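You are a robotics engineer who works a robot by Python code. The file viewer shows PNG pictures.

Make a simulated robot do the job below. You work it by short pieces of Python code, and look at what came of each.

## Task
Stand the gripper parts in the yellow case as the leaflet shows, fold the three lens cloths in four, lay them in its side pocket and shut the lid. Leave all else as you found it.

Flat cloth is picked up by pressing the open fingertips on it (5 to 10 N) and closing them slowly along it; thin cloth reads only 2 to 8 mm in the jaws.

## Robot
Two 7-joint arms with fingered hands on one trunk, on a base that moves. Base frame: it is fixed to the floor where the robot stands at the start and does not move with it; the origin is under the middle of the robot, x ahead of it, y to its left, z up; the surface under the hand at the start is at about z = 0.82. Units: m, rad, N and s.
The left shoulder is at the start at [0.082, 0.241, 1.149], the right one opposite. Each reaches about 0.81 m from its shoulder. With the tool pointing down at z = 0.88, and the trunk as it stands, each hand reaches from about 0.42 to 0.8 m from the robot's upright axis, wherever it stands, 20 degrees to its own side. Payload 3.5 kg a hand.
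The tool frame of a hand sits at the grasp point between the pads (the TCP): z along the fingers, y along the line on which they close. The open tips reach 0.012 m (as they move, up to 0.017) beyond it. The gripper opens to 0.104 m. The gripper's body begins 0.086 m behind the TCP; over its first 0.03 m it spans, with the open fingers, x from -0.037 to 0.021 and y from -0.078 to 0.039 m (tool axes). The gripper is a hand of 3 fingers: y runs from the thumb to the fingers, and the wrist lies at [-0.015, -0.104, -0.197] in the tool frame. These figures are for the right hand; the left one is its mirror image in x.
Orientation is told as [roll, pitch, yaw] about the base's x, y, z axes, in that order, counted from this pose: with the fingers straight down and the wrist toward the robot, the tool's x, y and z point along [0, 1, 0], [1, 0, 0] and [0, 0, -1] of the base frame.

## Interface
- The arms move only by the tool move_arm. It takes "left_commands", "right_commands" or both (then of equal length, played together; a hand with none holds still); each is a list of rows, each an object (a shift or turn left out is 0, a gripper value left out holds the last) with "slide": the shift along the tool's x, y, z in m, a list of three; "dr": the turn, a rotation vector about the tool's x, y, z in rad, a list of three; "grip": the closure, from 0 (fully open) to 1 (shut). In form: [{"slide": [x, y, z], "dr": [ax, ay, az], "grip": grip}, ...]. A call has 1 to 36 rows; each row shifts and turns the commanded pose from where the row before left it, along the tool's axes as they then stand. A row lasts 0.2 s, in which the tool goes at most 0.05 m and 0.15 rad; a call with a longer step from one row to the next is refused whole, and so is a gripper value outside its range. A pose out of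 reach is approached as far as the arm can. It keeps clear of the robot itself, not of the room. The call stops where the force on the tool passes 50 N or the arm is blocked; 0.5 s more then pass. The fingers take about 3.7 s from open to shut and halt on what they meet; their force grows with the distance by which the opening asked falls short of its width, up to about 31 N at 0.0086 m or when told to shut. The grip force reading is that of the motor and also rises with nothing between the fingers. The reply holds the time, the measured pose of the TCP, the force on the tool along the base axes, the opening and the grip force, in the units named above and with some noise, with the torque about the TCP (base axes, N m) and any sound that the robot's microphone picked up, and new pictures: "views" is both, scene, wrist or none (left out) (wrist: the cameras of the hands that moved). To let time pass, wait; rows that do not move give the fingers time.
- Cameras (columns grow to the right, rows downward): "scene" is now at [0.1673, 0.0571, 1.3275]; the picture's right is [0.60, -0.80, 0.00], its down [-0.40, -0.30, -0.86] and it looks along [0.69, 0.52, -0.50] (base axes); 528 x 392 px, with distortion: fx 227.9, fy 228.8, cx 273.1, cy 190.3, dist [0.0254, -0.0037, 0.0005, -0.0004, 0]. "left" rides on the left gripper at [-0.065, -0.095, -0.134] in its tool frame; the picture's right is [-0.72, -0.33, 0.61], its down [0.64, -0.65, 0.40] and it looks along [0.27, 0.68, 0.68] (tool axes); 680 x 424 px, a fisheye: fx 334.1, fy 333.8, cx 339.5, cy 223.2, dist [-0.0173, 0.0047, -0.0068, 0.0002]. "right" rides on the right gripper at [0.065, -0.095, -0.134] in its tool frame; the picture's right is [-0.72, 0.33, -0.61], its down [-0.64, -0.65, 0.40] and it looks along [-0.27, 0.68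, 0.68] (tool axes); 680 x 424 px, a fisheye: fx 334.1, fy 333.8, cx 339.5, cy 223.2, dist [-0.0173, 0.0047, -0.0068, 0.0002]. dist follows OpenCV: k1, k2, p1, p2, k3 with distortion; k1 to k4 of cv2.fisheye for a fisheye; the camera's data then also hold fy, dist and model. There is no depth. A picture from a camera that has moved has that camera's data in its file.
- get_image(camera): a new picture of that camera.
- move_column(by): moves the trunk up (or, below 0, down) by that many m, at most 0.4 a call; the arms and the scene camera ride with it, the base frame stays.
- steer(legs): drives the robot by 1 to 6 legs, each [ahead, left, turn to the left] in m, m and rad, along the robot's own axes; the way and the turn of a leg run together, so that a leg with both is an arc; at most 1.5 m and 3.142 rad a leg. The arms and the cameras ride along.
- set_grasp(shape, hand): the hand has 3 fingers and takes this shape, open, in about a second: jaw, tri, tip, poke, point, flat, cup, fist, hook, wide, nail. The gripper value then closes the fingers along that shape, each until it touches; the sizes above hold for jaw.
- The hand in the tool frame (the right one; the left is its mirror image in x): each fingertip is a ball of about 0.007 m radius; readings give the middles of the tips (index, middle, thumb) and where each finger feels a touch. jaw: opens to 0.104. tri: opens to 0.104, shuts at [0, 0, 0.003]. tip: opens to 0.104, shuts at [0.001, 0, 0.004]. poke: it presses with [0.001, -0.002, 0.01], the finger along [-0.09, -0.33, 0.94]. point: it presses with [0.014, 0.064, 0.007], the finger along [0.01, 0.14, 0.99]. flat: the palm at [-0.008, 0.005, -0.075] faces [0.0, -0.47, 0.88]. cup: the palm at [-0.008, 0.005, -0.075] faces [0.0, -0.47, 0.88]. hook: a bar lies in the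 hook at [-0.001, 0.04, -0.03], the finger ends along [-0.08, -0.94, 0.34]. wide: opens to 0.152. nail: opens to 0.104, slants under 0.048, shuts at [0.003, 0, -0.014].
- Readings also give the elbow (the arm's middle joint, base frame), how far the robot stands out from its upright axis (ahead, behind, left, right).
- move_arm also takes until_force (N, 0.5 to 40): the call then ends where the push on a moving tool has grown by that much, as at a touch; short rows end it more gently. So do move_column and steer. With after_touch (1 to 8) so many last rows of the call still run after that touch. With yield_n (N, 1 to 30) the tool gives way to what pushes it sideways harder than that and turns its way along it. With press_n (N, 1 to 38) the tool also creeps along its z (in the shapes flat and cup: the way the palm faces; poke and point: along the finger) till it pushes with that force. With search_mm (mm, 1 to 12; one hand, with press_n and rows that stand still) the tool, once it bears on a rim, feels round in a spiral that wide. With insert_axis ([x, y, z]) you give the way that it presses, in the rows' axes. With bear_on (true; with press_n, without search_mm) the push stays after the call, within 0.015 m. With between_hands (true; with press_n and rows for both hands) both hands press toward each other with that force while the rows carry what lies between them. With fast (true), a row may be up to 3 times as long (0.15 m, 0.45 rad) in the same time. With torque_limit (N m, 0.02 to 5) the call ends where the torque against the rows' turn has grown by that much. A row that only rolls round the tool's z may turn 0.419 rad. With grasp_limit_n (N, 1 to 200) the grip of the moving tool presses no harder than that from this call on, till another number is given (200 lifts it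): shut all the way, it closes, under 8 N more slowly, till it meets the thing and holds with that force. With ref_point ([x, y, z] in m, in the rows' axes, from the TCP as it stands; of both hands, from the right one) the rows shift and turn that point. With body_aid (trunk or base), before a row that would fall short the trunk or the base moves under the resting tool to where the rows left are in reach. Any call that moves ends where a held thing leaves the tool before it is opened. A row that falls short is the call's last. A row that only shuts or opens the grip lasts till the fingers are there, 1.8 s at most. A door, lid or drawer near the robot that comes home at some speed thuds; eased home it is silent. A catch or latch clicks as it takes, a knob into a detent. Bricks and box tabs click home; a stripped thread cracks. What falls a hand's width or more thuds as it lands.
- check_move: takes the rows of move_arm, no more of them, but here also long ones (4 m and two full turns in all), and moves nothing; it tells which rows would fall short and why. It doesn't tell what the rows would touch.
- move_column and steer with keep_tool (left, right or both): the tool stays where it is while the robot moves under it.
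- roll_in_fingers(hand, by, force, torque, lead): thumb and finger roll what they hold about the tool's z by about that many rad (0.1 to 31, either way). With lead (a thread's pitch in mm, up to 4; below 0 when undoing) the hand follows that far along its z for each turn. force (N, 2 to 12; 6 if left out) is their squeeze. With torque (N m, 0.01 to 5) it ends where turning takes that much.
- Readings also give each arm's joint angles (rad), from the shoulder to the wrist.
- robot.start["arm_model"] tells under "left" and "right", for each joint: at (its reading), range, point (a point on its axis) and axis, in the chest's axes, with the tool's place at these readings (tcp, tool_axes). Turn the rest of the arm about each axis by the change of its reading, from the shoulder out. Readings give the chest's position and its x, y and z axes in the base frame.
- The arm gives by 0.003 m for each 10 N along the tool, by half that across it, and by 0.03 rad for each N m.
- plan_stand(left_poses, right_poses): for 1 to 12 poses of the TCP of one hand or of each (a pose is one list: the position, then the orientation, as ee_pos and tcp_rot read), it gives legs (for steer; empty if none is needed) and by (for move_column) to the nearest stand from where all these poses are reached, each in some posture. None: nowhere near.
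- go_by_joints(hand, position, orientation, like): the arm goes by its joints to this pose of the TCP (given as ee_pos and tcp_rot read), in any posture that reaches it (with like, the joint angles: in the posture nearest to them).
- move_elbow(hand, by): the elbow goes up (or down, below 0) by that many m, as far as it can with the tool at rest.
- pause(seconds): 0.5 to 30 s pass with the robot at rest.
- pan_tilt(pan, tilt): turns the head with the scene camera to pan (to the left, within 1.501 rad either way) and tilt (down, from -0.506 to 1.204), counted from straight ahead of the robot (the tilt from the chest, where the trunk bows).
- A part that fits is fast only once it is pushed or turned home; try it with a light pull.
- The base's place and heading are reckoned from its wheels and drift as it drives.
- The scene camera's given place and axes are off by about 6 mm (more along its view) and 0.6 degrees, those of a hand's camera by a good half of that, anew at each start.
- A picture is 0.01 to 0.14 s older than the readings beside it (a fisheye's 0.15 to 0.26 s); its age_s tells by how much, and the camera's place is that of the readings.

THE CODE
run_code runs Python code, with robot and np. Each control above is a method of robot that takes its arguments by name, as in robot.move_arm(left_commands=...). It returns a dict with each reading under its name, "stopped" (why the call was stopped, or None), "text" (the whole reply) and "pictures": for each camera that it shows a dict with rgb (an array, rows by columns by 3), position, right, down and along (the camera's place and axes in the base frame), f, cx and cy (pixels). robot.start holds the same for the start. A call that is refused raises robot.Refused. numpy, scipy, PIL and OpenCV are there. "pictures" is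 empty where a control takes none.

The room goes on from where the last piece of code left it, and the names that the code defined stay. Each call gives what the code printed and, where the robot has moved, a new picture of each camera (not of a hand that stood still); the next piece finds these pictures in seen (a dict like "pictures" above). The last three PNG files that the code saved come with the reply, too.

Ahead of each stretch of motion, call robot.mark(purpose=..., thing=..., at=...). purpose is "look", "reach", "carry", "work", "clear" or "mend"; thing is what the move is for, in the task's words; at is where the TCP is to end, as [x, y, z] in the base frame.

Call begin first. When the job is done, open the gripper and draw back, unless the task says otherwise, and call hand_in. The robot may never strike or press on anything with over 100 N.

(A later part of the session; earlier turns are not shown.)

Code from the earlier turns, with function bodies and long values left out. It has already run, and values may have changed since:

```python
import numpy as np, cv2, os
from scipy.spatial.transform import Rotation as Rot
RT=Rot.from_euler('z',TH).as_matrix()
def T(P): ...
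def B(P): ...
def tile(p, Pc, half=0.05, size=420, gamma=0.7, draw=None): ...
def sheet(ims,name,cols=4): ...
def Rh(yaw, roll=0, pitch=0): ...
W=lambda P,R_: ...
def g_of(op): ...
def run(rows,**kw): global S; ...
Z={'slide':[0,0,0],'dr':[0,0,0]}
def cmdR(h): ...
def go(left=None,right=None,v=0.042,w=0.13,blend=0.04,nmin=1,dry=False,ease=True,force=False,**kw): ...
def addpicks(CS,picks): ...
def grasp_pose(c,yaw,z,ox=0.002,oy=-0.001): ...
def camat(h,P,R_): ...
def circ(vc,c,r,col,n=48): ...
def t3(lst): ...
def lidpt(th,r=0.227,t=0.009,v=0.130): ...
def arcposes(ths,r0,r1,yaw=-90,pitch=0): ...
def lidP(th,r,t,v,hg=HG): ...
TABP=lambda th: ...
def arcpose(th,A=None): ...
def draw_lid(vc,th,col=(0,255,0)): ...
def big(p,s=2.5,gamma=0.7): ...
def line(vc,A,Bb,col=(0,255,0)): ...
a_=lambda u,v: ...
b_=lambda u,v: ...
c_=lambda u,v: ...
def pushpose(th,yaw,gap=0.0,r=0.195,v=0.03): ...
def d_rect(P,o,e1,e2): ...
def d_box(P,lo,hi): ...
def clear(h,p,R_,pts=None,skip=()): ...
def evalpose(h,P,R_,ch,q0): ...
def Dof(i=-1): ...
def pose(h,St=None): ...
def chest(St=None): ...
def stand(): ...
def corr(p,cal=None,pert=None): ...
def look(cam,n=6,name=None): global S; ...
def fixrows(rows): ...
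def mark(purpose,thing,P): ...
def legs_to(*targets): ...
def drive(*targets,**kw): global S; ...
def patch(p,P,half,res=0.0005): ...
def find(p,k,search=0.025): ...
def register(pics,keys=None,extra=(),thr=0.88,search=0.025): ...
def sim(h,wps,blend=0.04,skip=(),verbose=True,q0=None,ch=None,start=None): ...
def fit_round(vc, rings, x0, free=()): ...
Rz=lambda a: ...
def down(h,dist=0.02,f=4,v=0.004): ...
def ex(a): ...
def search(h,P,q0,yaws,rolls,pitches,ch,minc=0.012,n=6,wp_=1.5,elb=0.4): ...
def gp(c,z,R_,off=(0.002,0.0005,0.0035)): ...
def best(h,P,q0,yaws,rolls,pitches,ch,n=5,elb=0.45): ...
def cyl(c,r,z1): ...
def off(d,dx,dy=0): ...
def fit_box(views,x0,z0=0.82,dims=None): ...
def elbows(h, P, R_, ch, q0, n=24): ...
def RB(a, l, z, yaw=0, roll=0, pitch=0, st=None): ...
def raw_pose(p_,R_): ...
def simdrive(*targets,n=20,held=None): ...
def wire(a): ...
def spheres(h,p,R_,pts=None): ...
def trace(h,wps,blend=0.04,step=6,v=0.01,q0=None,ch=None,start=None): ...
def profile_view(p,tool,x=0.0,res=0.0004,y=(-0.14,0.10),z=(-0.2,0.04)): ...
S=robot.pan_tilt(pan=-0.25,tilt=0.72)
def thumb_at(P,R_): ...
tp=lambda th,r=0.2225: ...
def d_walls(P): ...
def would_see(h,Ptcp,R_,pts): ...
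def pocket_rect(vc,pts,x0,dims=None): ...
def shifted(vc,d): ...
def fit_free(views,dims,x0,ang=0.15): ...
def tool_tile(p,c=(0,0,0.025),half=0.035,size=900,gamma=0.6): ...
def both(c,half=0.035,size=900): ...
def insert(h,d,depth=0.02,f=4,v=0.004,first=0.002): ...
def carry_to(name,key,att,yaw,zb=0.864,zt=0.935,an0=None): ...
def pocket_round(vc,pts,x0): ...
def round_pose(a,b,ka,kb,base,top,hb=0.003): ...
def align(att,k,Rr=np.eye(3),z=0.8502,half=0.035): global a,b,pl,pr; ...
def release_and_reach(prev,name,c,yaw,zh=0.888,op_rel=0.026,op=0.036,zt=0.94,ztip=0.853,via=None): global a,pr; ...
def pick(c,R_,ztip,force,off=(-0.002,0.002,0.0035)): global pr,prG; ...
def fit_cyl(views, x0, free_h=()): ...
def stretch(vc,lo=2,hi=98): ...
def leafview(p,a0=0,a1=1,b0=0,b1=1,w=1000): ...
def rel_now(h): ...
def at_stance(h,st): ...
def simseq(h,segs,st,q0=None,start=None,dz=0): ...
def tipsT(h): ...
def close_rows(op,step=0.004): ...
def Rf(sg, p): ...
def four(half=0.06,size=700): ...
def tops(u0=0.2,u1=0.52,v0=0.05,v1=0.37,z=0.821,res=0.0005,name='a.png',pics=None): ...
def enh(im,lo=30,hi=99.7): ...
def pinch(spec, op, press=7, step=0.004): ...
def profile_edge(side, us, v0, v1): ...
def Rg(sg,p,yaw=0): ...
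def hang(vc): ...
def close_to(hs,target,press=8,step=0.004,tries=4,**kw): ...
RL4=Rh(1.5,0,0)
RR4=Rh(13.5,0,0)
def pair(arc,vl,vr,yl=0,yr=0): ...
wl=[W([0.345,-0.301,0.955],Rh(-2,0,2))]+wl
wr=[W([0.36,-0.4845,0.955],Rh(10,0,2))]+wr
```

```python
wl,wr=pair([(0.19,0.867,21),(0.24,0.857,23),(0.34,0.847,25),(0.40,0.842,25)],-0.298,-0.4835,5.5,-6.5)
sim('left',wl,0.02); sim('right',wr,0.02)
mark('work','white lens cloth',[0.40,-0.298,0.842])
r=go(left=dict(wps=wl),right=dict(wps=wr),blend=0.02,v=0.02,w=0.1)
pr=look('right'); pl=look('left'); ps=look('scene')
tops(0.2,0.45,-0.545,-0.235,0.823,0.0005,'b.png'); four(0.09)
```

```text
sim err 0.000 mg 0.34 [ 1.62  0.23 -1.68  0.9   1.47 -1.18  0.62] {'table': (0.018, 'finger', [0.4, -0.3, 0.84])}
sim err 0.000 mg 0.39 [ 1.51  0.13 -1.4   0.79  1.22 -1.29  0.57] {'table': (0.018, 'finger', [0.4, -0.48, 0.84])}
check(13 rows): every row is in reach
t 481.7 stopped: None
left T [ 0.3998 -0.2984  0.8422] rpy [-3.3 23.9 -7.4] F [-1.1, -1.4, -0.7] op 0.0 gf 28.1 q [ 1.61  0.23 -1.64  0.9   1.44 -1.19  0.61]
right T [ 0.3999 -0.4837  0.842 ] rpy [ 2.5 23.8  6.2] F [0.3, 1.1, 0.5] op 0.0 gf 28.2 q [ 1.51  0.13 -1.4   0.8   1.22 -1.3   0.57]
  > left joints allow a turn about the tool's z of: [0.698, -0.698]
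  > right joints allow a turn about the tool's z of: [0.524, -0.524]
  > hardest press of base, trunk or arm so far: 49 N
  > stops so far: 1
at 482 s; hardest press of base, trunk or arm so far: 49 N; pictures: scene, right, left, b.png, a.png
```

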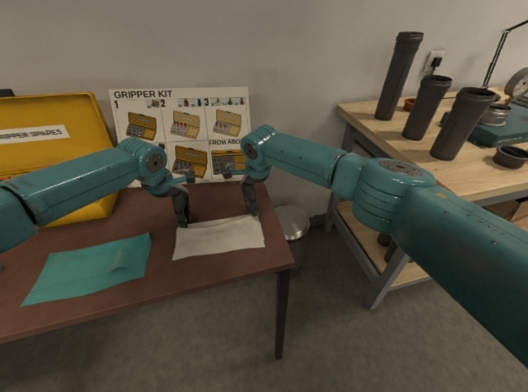

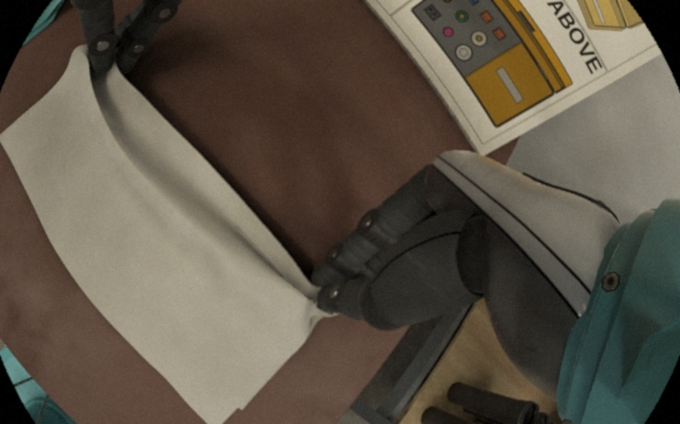

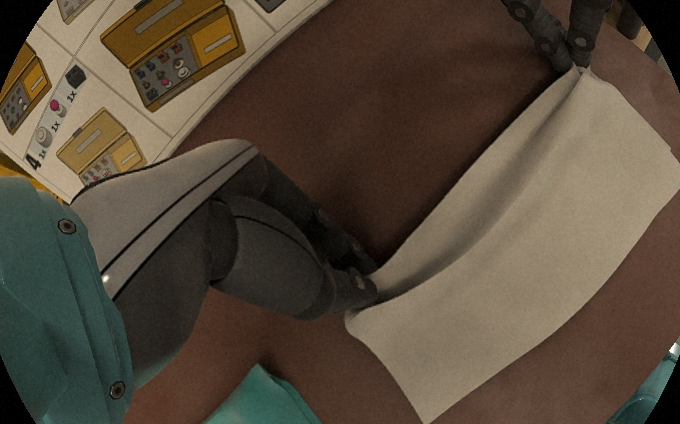

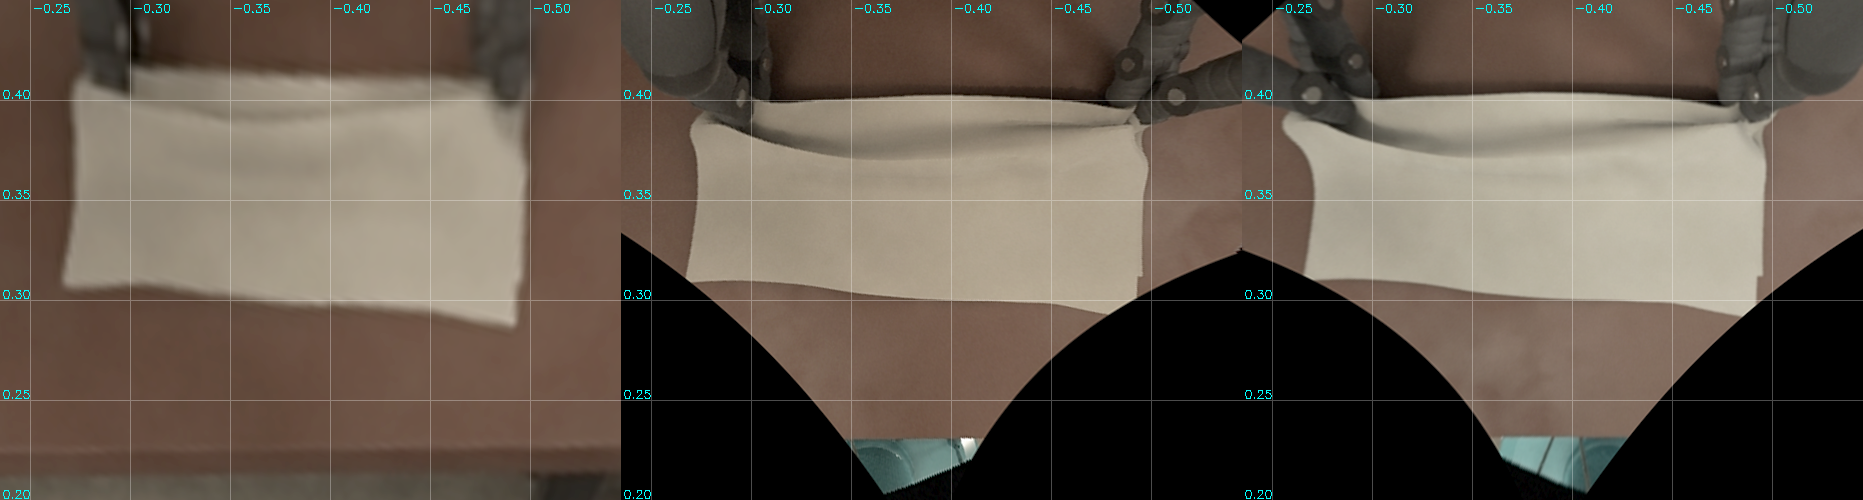

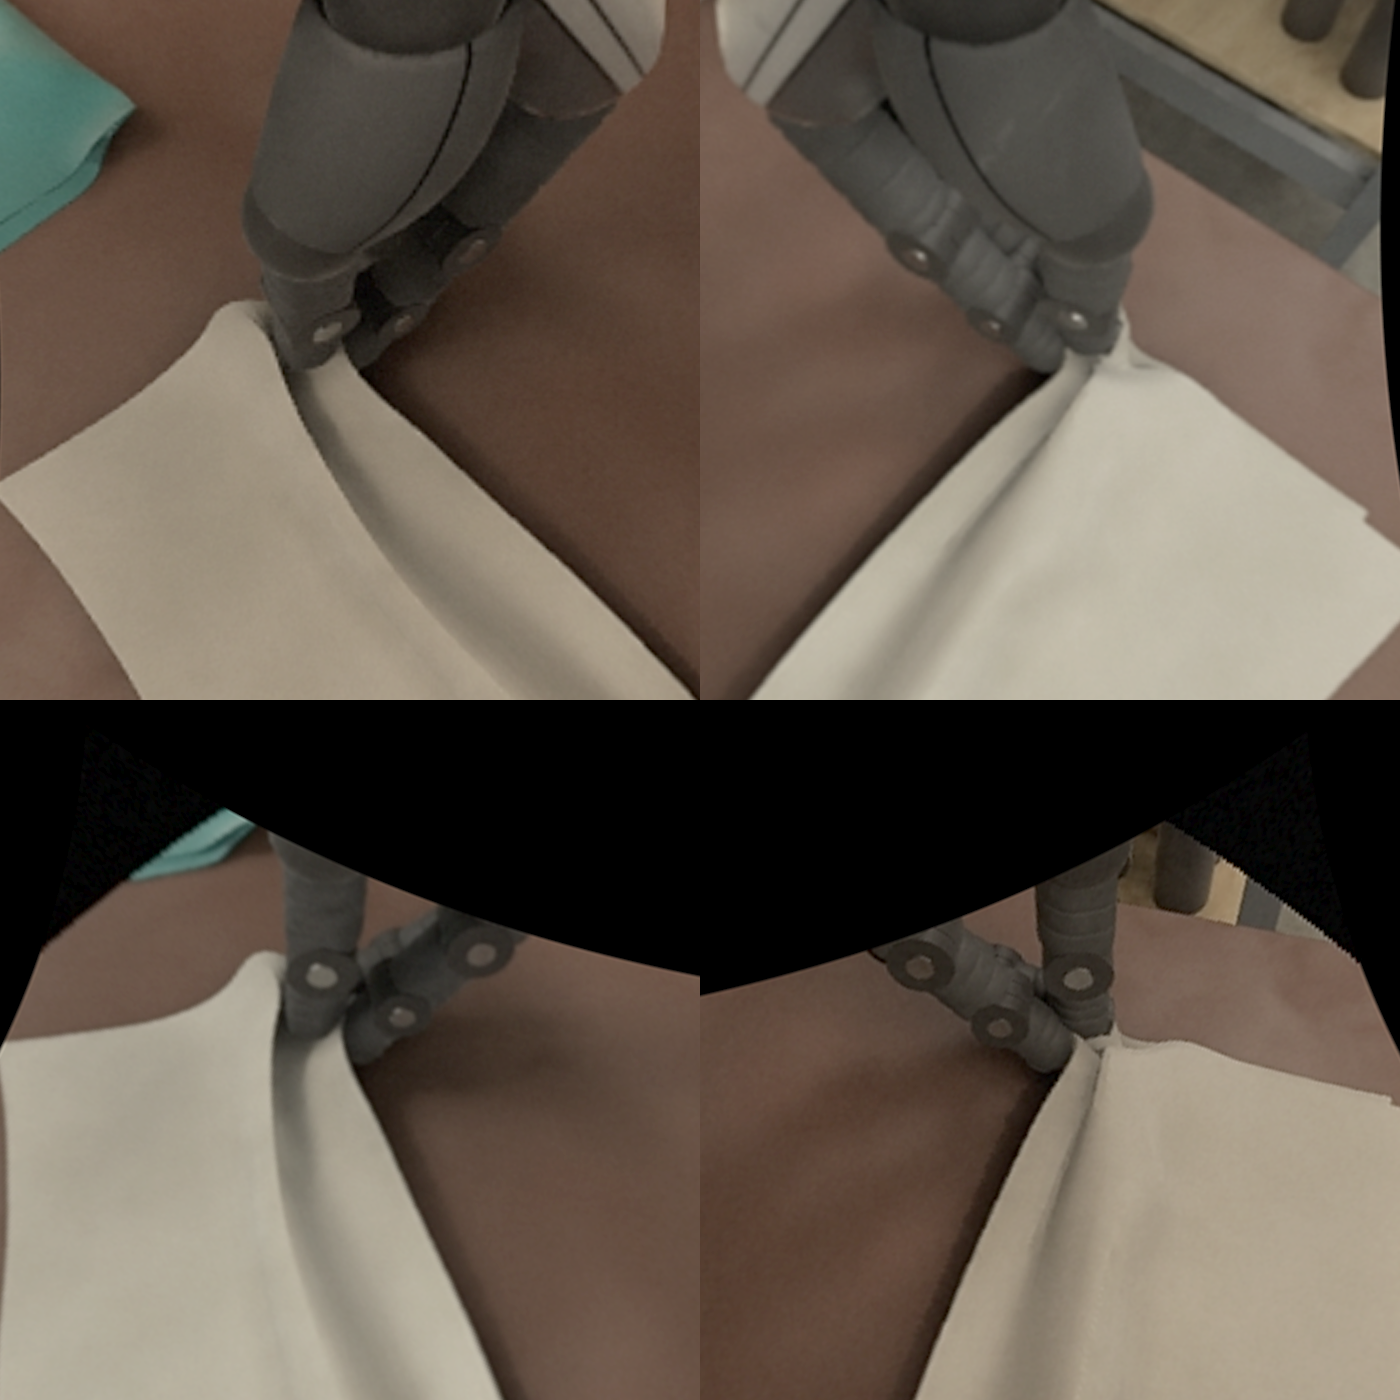

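```python
mark('clear','white lens cloth',[0.405,-0.298,0.87])
r=go(left=dict(wps=[W([0.404,-0.298,0.847],Rg(-1,25,5.5))],grip=g_of(0.02)),right=dict(wps=[W([0.404,-0.4835,0.847],Rg(1,25,-6.5))],grip=g_of(0.02)),nmin=4,ease=False)
r=go(left=dict(wps=[W([0.408,-0.298,0.875],Rg(-1,18,5.5))]),right=dict(wps=[W([0.408,-0.4835,0.875],Rg(1,18,-6.5))]),v=0.015)
pr=look('right'); pl=look('left'); ps=look('scene')
tops(0.2,0.45,-0.545,-0.235,0.823,0.0005,'b.png')
```

```text
check(4 rows): every row is in reach
t 483.4 stopped: None
left T [ 0.404  -0.2975  0.8475] rpy [-2.8 23.7 -7.2] F [-1.1, -1.5, -0.8] op 0.0208 gf 0.1 q [ 1.62  0.22 -1.64  0.87  1.44 -1.2   0.6 ]
right T [ 0.4043 -0.4828  0.8472] rpy [ 2.7 24.2  5.8] F [0.6, 0.7, -0.5] op 0.0214 gf 0.0 q [ 1.52  0.11 -1.39  0.74  1.23 -1.3   0.55]
  > left joints allow a turn about the tool's z of: [0.698, -0.698]
  > right joints allow a turn about the tool's z of: [0.524, -0.524]
  > hardest press of base, trunk or arm so far: 49 N
  > stops so far: 1
check(2 rows): every row is in reach
t 484.3 stopped: None
left T [ 0.408  -0.2986  0.8746] rpy [-1.9 17.1 -6.4] F [-0.1, -1.0, 0.0] op 0.0208 gf 0.0 q [ 1.69  0.31 -1.69  1.09  1.37 -1.14  0.76]
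right T [ 0.4084 -0.4843  0.8745] rpy [ 1.5 16.7  5.8] F [0.0, 0.5, -0.1] op 0.021 gf 0.0 q [ 1.54  0.22 -1.4   1.02  1.14 -1.28  0.7 ]
  > left joints allow a turn about the tool's z of: [0.873, -0.873]
  > right joints allow a turn about the tool's z of: [0.873, -0.873]
  > hardest press of base, trunk or arm so far: 49 N
  > stops so far: 1
at 485 s; hardest press of base, trunk or arm so far: 49 N; pictures: scene, right, left, b.png
```

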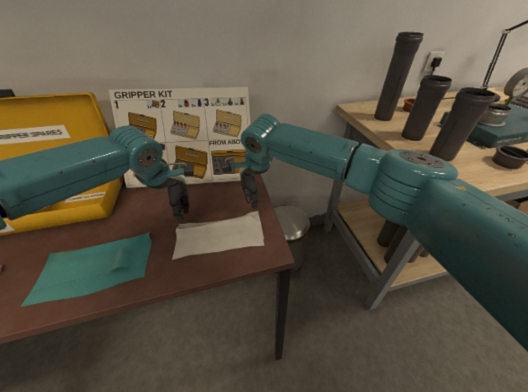

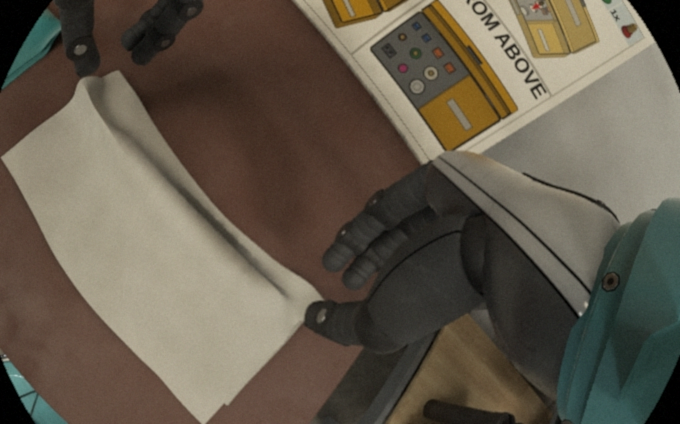

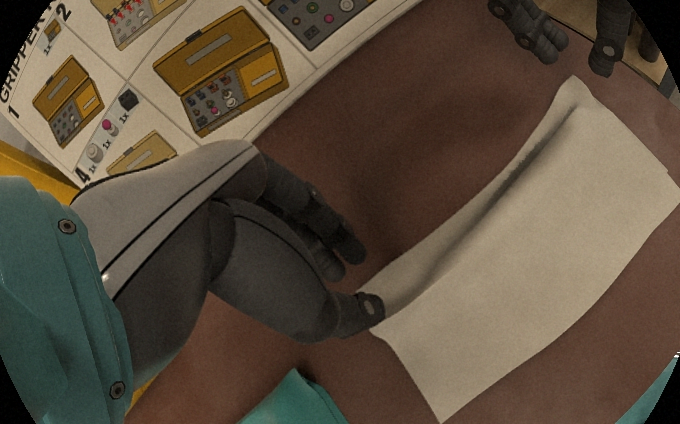

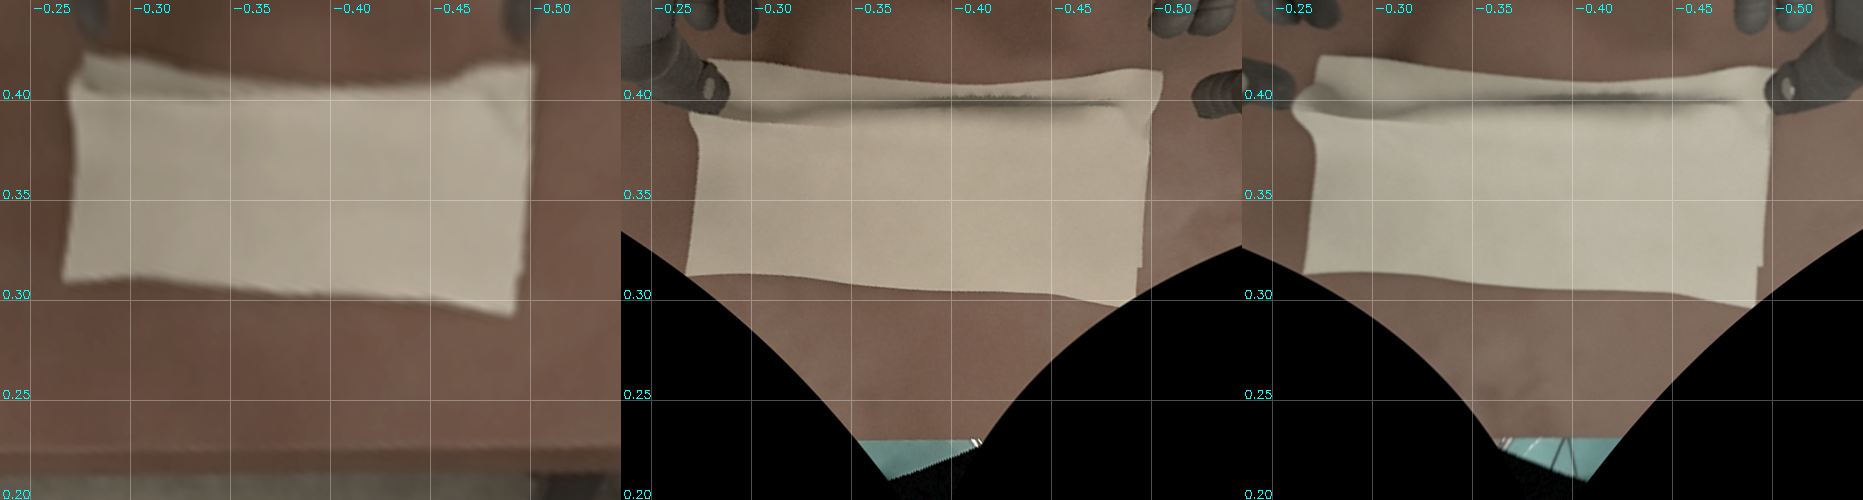

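```python
RW=Rh(87.5,0,-0.5); PW=np.array([0.357,-0.391,0.838])
wl=[W([0.38,-0.27,0.91],Rh(-12,0,8)),W([0.28,-0.17,0.93],Rh(-30,0,0))]
wr=[W([0.385,-0.45,0.90],Rh(35,0,6)),W(PW+[0,-0.004,0.045],Rh(82,0,0)),W(PW+[0,0,0.012],RW),W(PW,RW)]
sim('left',wl,0.03); sim('right',wr,0.02)
mark('reach','white lens cloth',PW)
r=go(left=dict(wps=wl),right=dict(wps=wr,grip=g_of(0.062)),blend=0.02,v=0.035,w=0.14)
pr=look('right'); pl=look('left'); ps=look('scene')
print(T(np.array(S['left_elbow'])),T(np.array(S['right_elbow'])),tipsT('right').round(4))
tops(0.2,0.45,-0.545,-0.235,0.823,0.0005,'b.png')
```

```text
sim err 0.000 mg 0.43 [ 1.8   1.14 -1.73  2.08  1.21 -0.89  0.56] {}
sim err 0.000 mg 0.54 [ 1.38  0.14 -1.26  0.9   1.66 -1.12 -0.96] {'table': (0.024, 'finger', [0.36, -0.39, 0.84])}
check(13 rows): every row is in reach
t 487.8 stopped: None
left T [ 0.2797 -0.1701  0.9299] rpy [ -0.1  -0.2 -30.1] F [0.4, 0.5, 0.2] op 0.0208 gf 0.1 q [ 1.78  1.15 -1.71  2.08  1.2  -0.89  0.56]
right T [ 0.3571 -0.3903  0.8381] rpy [ 0.3 -0.5 87.7] F [-0.7, 0.3, 1.2] op 0.0609 gf 0.0 q [ 1.37  0.13 -1.24  0.88  1.64 -1.14 -0.97]
  > left joints allow a turn about the tool's z of: [3.316, -2.443]
  > right joints allow a turn about the tool's z of: [2.618, -0.175]
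  > hardest press of base, trunk or arm so far: 49 N
  > stops so far: 1
[-0.0095  0.1168  1.155 ] [ 0.1179 -0.6408  1.054 ] [[ 0.3516 -0.3518  0.8341]
 [ 0.3689 -0.3532  0.8339]
 [ 0.3553 -0.4294  0.8355]]
at 488 s; hardest press of base, trunk or arm so far: 49 N; pictures: scene, right, left, b.png
```

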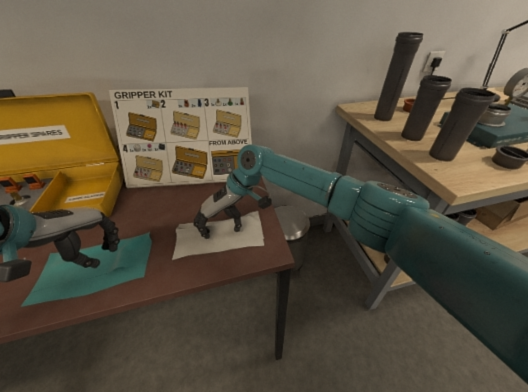

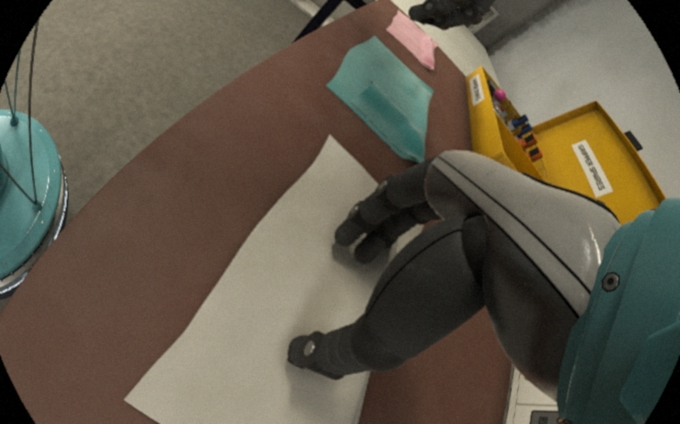

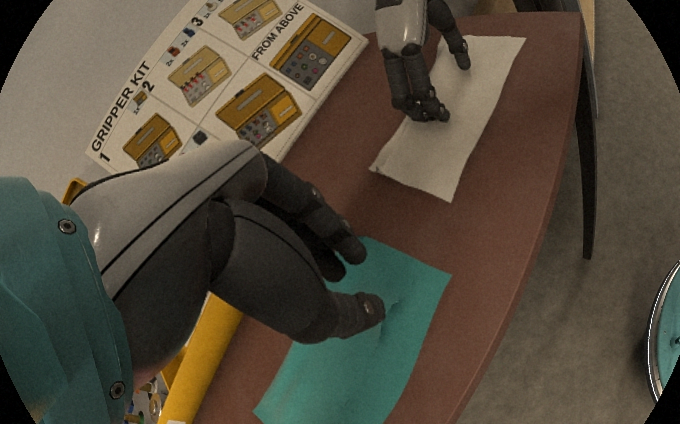

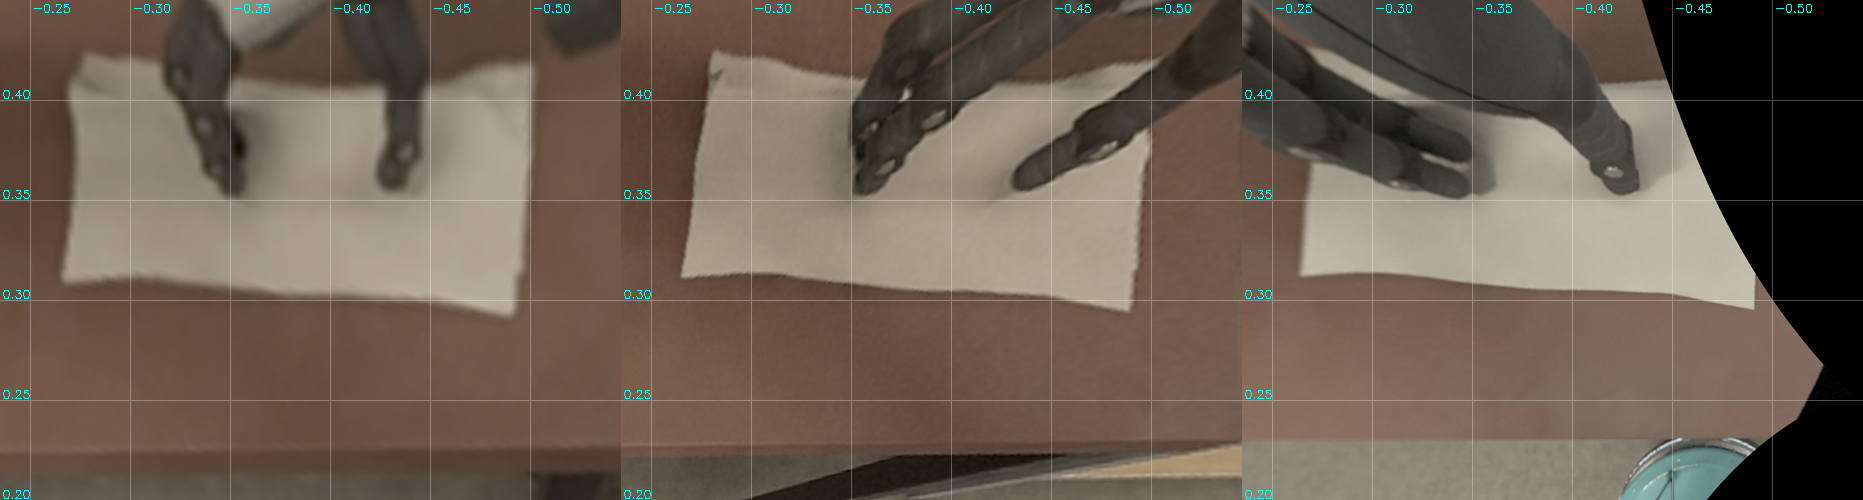

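```python
mark('work','white lens cloth',[0.357,-0.391,0.834])
r=run({'right':[dict(Z),dict(Z),dict(Z),dict(Z,grip=1.0),dict(Z),dict(Z),dict(Z),dict(Z)]},press_n=9,grasp_limit_n=28)
pr=look('right'); pl=look('left'); ps=look('scene')
def three(c,half=0.09,name='a.png'): sheet([tile(p,B(c),half,660) for p in(ps,pl,pr)],name,3)
three([0.357,-0.39,0.83]); tops(0.2,0.45,-0.545,-0.235,0.823,0.0005,'b.png'); print(tipsT('right').round(4))
```

```text
t 492.8 stopped: None
right T [ 0.3578 -0.3889  0.8338] rpy [ 0.  -0.7 87.6] F [-0.1, 1.2, 10.1] op 0.0 gf 27.9 q [ 1.36  0.12 -1.23  0.87  1.64 -1.13 -0.99]
  > left_mean force: [0.27, 0.32, 0.59]
  > right_mean force: [0.02, -0.47, 8.09]
  > right joints allow a turn about the tool's z of: [2.618, -0.175]
  > hardest press of base, trunk or arm so far: 49 N
  > stops so far: 1
[[ 0.3516 -0.388   0.8309]
 [ 0.3703 -0.3871  0.8305]
 [ 0.3581 -0.4013  0.8302]]
at 495 s; hardest press of base, trunk or arm so far: 49 N; pictures: scene, right, a.png, b.png
```

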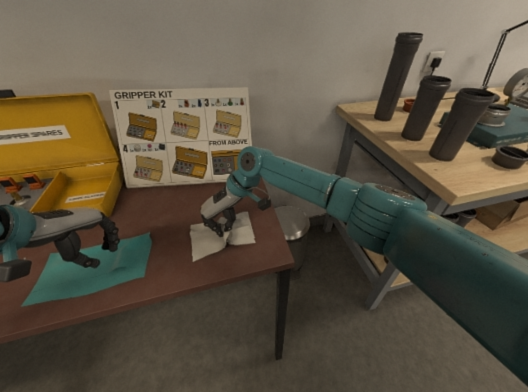

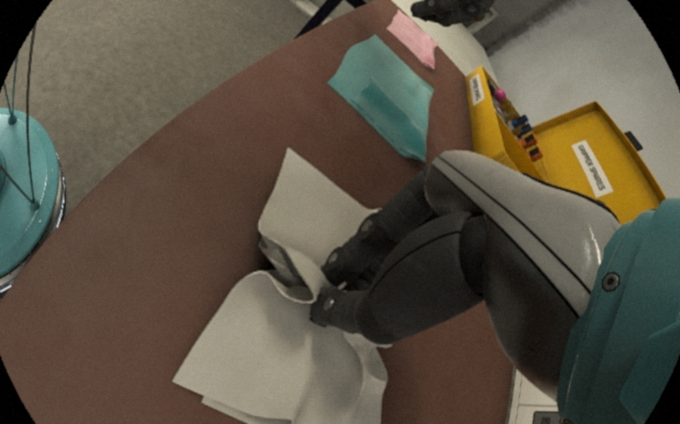

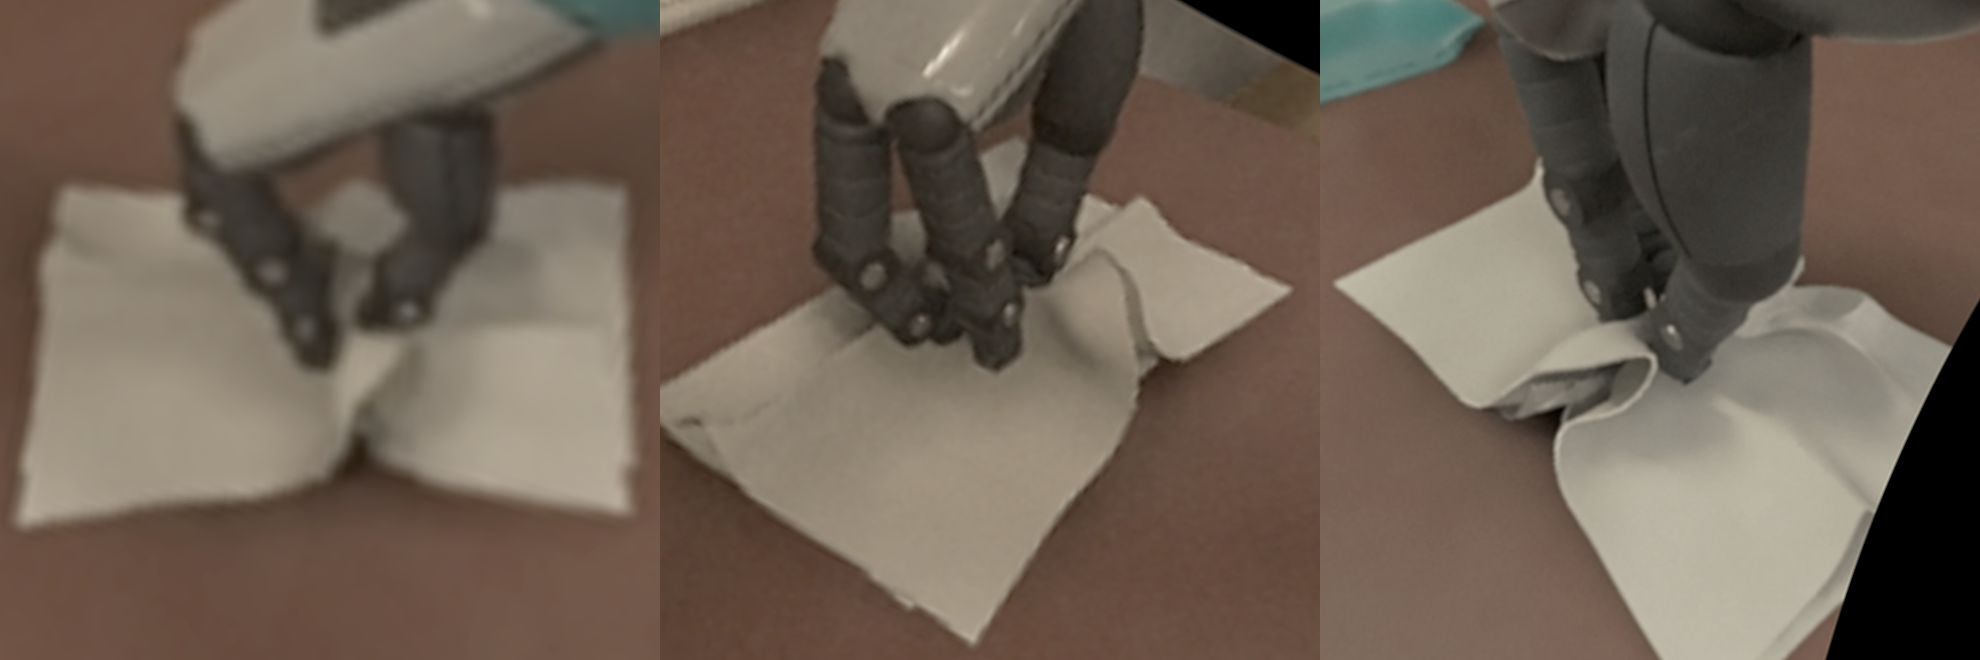

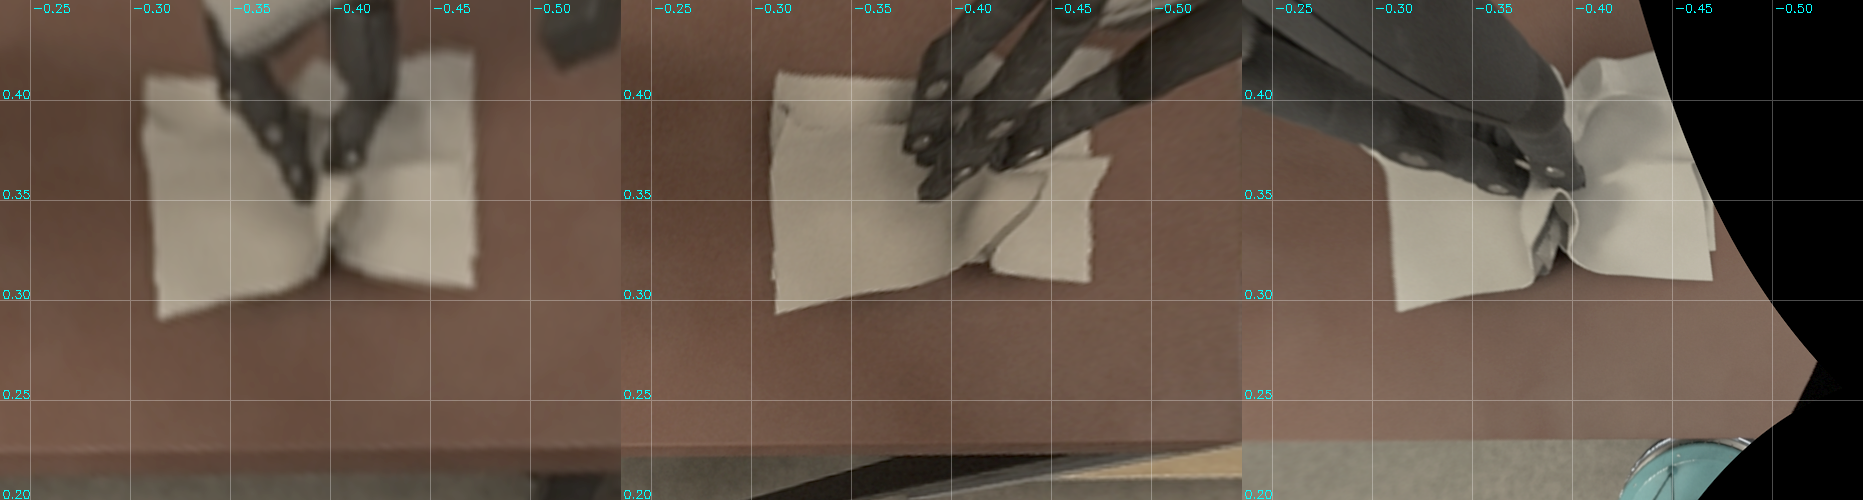

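```python
mark('work','white lens cloth',[0.357,-0.39,0.96])
r=go(right=dict(wps=[W([0.357,-0.389,0.88],RW),W([0.35,-0.385,0.965],RW)]),v=0.018,blend=0.01)
pr=look('right'); pl=look('left'); ps=look('scene')
three([0.35,-0.385,0.91],0.1)
```

```text
check(9 rows): every row is in reach
t 497.3 stopped: None
right T [ 0.3493 -0.3871  0.9593] rpy [ 0.2 -0.4 87.6] F [-0.5, -0.2, 0.0] op 0.0 gf 27.5 q [ 1.55  0.18 -1.18  1.06  1.67 -1.29 -0.75]
  > right joints allow a turn about the tool's z of: [2.793, -0.349]
  > hardest press of base, trunk or arm so far: 49 N
  > stops so far: 1
at 498 s; hardest press of base, trunk or arm so far: 49 N; pictures: scene, right, a.png
```

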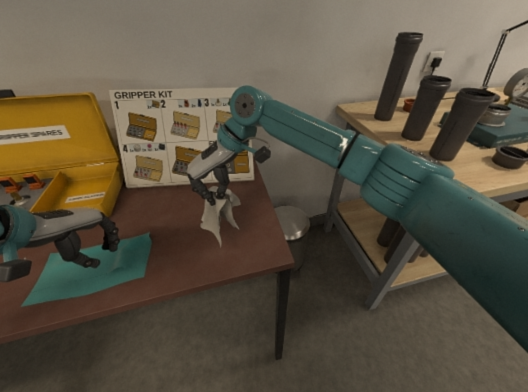

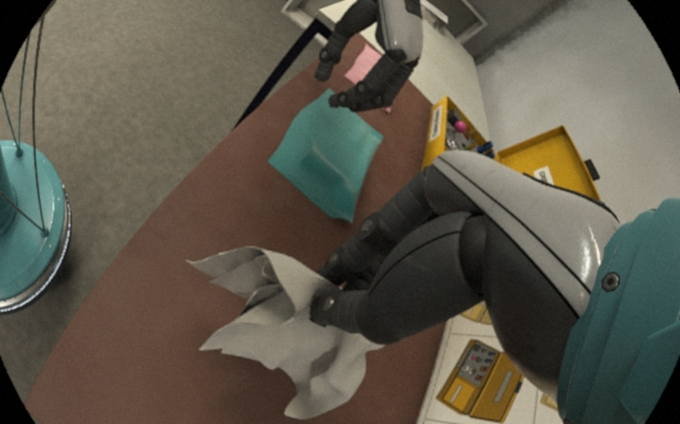

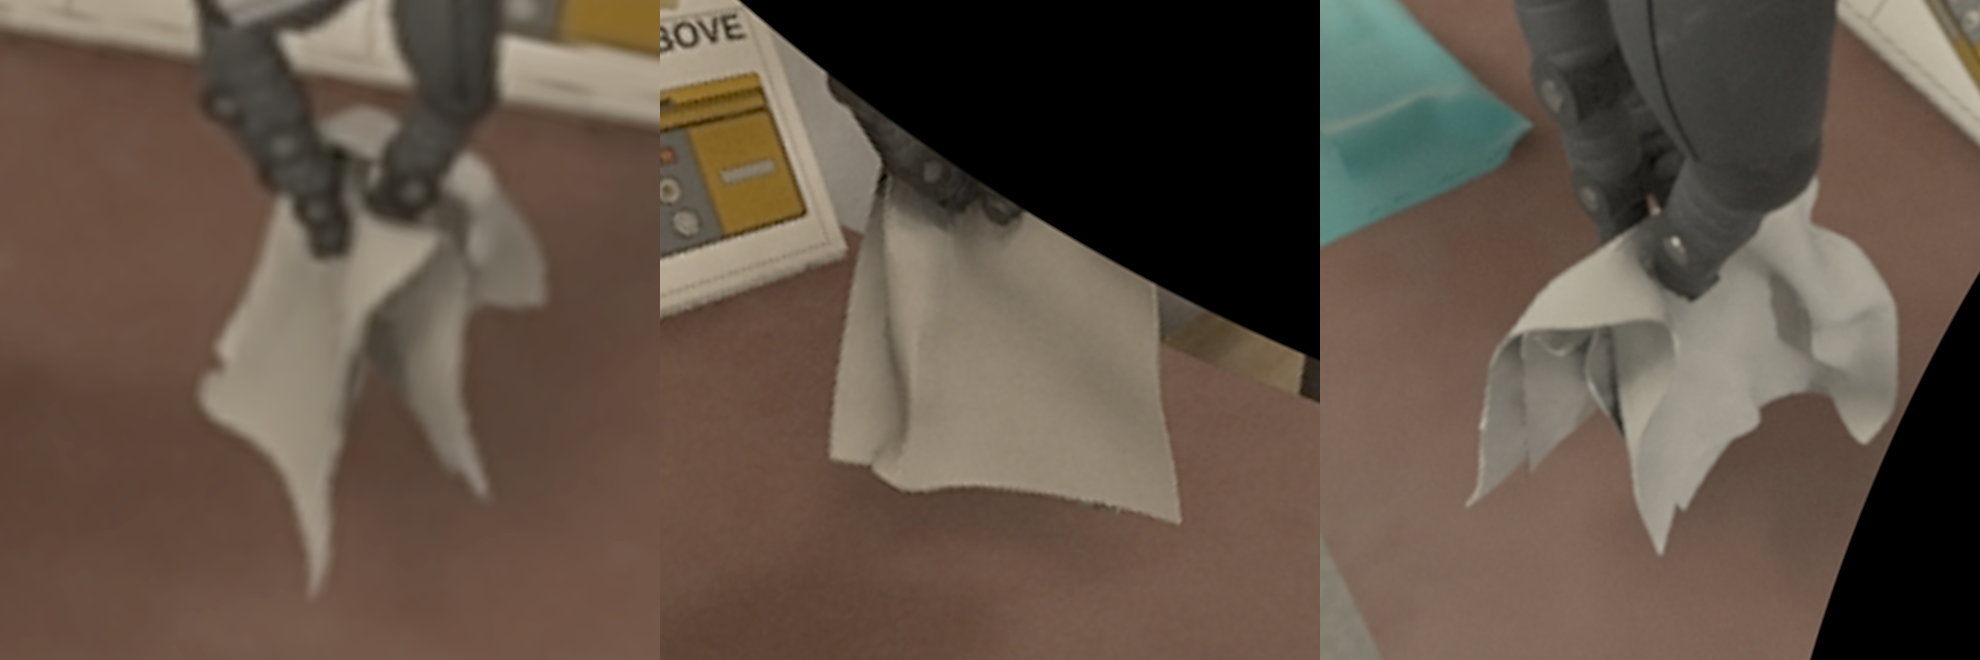

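```python
def pocket_path(v=0.0025,zend=0.848,uend=0.645,yaw=0):
    Rp=lambda p:(RT@Rot.from_euler('y',np.radians(p)).as_matrix()@RT.T)@Rh(yaw,0,0)
    return [W([0.49,v,0.95],Rp(6)),W([0.535,v,0.922],Rp(10)),W([0.585,v,0.892],Rp(10)),W([0.625,v,zend+0.014],Rp(8)),W([uend,v,zend],Rp(6))]
Pe,Re=RB(0.44,-0.10,0.975,yaw=0)
w0=[W([0.30,-0.43,0.975],Rh(50)),W(Pe,Re)]
q1=sim('right',w0,0.03)
for st in((-0.015,0.10,0),(-0.015,0.06,8),(-0.02,0.14,0)):
    print(st); P_,R_=RB(0.44,-0.10,0.975,yaw=0,st=st)
    segs=[('pocket',pocket_path()),('out',[W([0.64,0,0.92],Rh(0)),W([0.5,-0.04,0.94],Rh(30))]),('teal',[W([0.36,-0.1,0.89],Rh(88)),W([0.345,-0.1,0.835],Rh(90))]),('lift',[W([0.35,-0.1,0.96],Rh(90)),W([0.43,0,0.965],Rh(0))]),('pocket',pocket_path(zend=0.86)),
          ('out',[W([0.64,0,0.93],Rh(0)),W([0.5,0.06,0.94],Rh(30))]),('pink',[W([0.36,0.21,0.89],Rh(88)),W([0.34,0.21,0.835],Rh(90))]),('lift',[W([0.35,0.21,0.96],Rh(90)),W([0.43,0,0.965],Rh(0))]),('pocket',pocket_path(zend=0.87))]
    simseq('right',segs,st,q0=q1,start=W(P_,R_))
```

```text
sim err 0.000 mg 0.19 [ 1.66  0.62 -1.42  2.32  0.95 -1.75  1.6 ] {}
(-0.015, 0.1, 0)
   right pocket sim err 0.000 mg 0.24 [ 1.53  0.3  -1.51  1.15  0.94 -1.14  0.97] {'case': (0.027, 'finger', [0.65, 0.0, 0.85]), 'lid': (0.032, 'finger', [0.65, 0.0, 0.85])}
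        elbow [ 0.36 -0.2   1.09] wrist [ 0.56 -0.01  1.06]
   right out sim err 0.000 mg 0.46 [ 1.62  0.86 -1.46  2.05  1.09 -1.12  0.74] {'case': (0.035, 'finger', [0.64, 0.0, 0.86]), 'lid': (0.036, 'finger', [0.64, 0.0, 0.86])}
        elbow [ 0.28 -0.35  1.13] wrist [ 0.42 -0.11  1.14]
   right teal sim err 0.000 mg 0.32 [ 1.37  1.22 -1.58  2.18  1.72 -0.84 -0.8 ] {}
        elbow [ 0.19 -0.41  1.1 ] wrist [ 0.36 -0.2   1.03]
   right lift sim err 0.000 mg 0.08 [ 1.73  0.63 -1.5   2.31  0.96 -1.68  1.63] {}
        elbow [ 0.33 -0.29  1.15] wrist [ 0.33 -0.02  1.16]
   right pocket sim err 0.000 mg 0.25 [ 1.57  0.31 -1.56  1.16  0.99 -1.14  0.98] {'case': (0.034, 'finger', [0.65, 0.0, 0.86]), 'lid': (0.034, 'finger', [0.65, 0.0, 0.86])}
        elbow [ 0.36 -0.2   1.1 ] wrist [ 0.56 -0.01  1.07]
   right out sim err 0.000 mg 0.57 [ 1.68  0.55 -1.53  1.95  1.   -1.19  0.97] {'case': (0.039, 'finger', [0.64, 0.0, 0.87]), 'lid': (0.038, 'finger', [0.64, 0.0, 0.87])}
        elbow [ 0.34 -0.27  1.13] wrist [ 0.42 -0.01  1.14]
   right pink sim err 0.000 mg 0.53 [ 1.5   0.2  -1.71  1.85  1.19 -0.82  0.16] {}
        elbow [ 0.36 -0.17  1.07] wrist [0.36 0.11 1.03]
   right lift sim err 0.000 mg 0.19 [ 1.78  0.63 -1.56  2.31  0.98 -1.64  1.66] {}
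        elbow [ 0.33 -0.29  1.16] wrist [ 0.33 -0.02  1.16]
   right pocket sim err 0.000 mg 0.25 [ 1.62  0.31 -1.6   1.17  1.04 -1.13  1.  ] {'case': (0.037, 'finger', [0.65, 0.0, 0.87]), 'lid': (0.036, 'finger', [0.65, 0.0, 0.87])}
        elbow [ 0.36 -0.21  1.11] wrist [ 0.56 -0.01  1.08]
(-0.015, 0.06, 8)
   right pocket sim err 0.000 mg 0.22 [ 1.53  0.45 -1.53  1.31  0.91 -1.2   1.13] {'case': (0.027, 'finger', [0.65, 0.0, 0.85]), 'lid': (0.032, 'finger', [0.65, 0.0, 0.85])}
        elbow [ 0.39 -0.23  1.09] wrist [ 0.56 -0.01  1.06]
   right out sim err 0.000 mg 0.34 [ 1.64  0.97 -1.49  2.17  1.02 -1.17  0.91] {'case': (0.035, 'finger', [0.64, 0.0, 0.86]), 'lid': (0.036, 'finger', [0.64, 0.0, 0.86])}
        elbow [ 0.33 -0.37  1.13] wrist [ 0.42 -0.11  1.14]
   right teal sim err 0.000 mg 0.18 [ 1.41  1.34 -1.68  2.31  1.57 -0.74 -0.6 ] {}
        elbow [ 0.23 -0.44  1.11] wrist [ 0.36 -0.2   1.03]
   right lift sim err 0.013 mg 0.00 [ 1.82  0.65 -1.59  2.37  1.01 -1.73  1.82] {}
        elbow [ 0.38 -0.29  1.17] wrist [ 0.33 -0.01  1.16]
   right pocket sim err 0.000 mg 0.19 [ 1.63  0.45 -1.66  1.33  1.   -1.16  1.17] {'case': (0.034, 'finger', [0.65, 0.0, 0.86]), 'lid': (0.034, 'finger', [0.65, 0.0, 0.86])}
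        elbow [ 0.39 -0.23  1.11] wrist [ 0.56 -0.01  1.07]
   right out sim err 0.000 mg 0.48 [ 1.76  0.63 -1.63  2.03  0.98 -1.21  1.15] {'case': (0.039, 'finger', [0.64, 0.0, 0.87]), 'lid': (0.038, 'finger', [0.64, 0.0, 0.87])}
        elbow [ 0.38 -0.28  1.15] wrist [ 0.42 -0.01  1.14]
   right pink sim err 0.000 mg 0.46 [ 1.58  0.22 -1.79  1.87  1.1  -0.76  0.38] {}
        elbow [ 0.4  -0.16  1.09] wrist [0.36 0.11 1.03]
   right lift sim err 0.000 mg 0.14 [ 1.89  0.65 -1.67  2.37  1.03 -1.67  1.85] {}
        elbow [ 0.38 -0.29  1.18] wrist [ 0.33 -0.01  1.16]
   right pocket sim err 0.000 mg 0.19 [ 1.69  0.45 -1.72  1.34  1.05 -1.14  1.19] {'case': (0.037, 'finger', [0.65, 0.0, 0.87]), 'lid': (0.036, 'finger', [0.65, 0.0, 0.87])}
        elbow [ 0.4  -0.23  1.13] wrist [ 0.56 -0.01  1.08]
(-0.02, 0.14, 0)
   right pocket sim err 0.000 mg 0.22 [ 1.52  0.39 -1.5   1.17  0.97 -1.11  0.9 ] {'case': (0.027, 'finger', [0.65, 0.0, 0.85]), 'lid': (0.032, 'finger', [0.65, 0.0, 0.85])}
        elbow [ 0.35 -0.19  1.09] wrist [ 0.56 -0.01  1.06]
   right out sim err 0.000 mg 0.48 [ 1.61  0.97 -1.44  2.04  1.15 -1.07  0.62] {'case': (0.035, 'finger', [0.64, 0.0, 0.86]), 'lid': (0.036, 'finger', [0.64, 0.0, 0.86])}
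        elbow [ 0.26 -0.33  1.13] wrist [ 0.42 -0.11  1.14]
   right teal sim err 0.000 mg 0.38 [ 1.34  1.31 -1.54  2.12  1.84 -0.89 -0.99] {}
        elbow [ 0.16 -0.38  1.11] wrist [ 0.36 -0.2   1.03]
   right lift sim err 0.000 mg 0.08 [ 1.68  0.78 -1.45  2.36  0.95 -1.64  1.52] {}
        elbow [ 0.3  -0.29  1.14] wrist [ 0.33 -0.02  1.16]
   right pocket sim err 0.000 mg 0.21 [ 1.55  0.4  -1.51  1.19  0.99 -1.13  0.91] {'case': (0.034, 'finger', [0.65, 0.0, 0.86]), 'lid': (0.034, 'finger', [0.65, 0.0, 0.86])}
        elbow [ 0.35 -0.19  1.09] wrist [ 0.56 -0.01  1.07]
   right out sim err 0.000 mg 0.53 [ 1.64  0.67 -1.48  1.98  1.03 -1.18  0.86] {'case': (0.039, 'finger', [0.64, 0.0, 0.87]), 'lid': (0.038, 'finger', [0.64, 0.0, 0.87])}
        elbow [ 0.32 -0.27  1.12] wrist [ 0.42 -0.01  1.14]
   right pink sim err 0.000 mg 0.48 [ 1.46  0.33 -1.67  1.94  1.2  -0.85  0.08] {}
        elbow [ 0.34 -0.17  1.06] wrist [0.36 0.11 1.03]
   right lift sim err 0.000 mg 0.15 [ 1.73  0.78 -1.5   2.36  0.96 -1.61  1.54] {}
        elbow [ 0.3  -0.29  1.15] wrist [ 0.33 -0.02  1.16]
   right pocket sim err 0.000 mg 0.21 [ 1.59  0.4  -1.55  1.2   1.03 -1.13  0.92] {'case': (0.037, 'finger', [0.65, 0.0, 0.87]), 'lid': (0.036, 'finger', [0.65, 0.0, 0.87])}
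        elbow [ 0.35 -0.19  1.1 ] wrist [ 0.56 -0.01  1.08]
at 498 s; hardest press of base, trunk or arm so far: 49 N; pictures: none, as the robot has not moved
```

```python
Pe,Re=RB(0.46,-0.088,0.975,yaw=0)
w0=[W([0.30,-0.425,0.975],Rh(50)),W(Pe,Re)]
sim('right',w0,0.03)
mark('carry','white lens cloth',[0.645,0.0,0.848])
r=go(right=dict(wps=w0),v=0.03,w=0.13,blend=0.03)
print(T(np.array(S['right_elbow'])))
simdrive((-0.035,0.09,0))
```

```text
sim err 0.000 mg 0.27 [ 1.65  0.57 -1.4   2.23  0.92 -1.73  1.55] {}
check(14 rows): every row is in reach
t 501.2 stopped: None
right T [ 0.2341 -0.4909  0.9758] rpy [-0.1 -0.2 -1.6] F [-0.2, 0.0, 0.2] op 0.0 gf 28.0 q [ 1.56  0.56 -1.32  2.22  0.88 -1.8   1.51]
  > right joints allow a turn about the tool's z of: [2.094, -4.189]
  > hardest press of base, trunk or arm so far: 49 N
  > stops so far: 1
[ 0.0987 -0.7639  1.114 ]
{('left', 'case'): (0.064, 'finger', [-0.03, 0.09, 0.0]), ('left', 'mag'): (0.087, 'finger', [-0.05, 0.04, -0.0]), 'tabletop': (0.083, [-0.03, 0.09, 0.0])} min u -0.15
at 501 s; hardest press of base, trunk or arm so far: 49 N; pictures: scene, right
```

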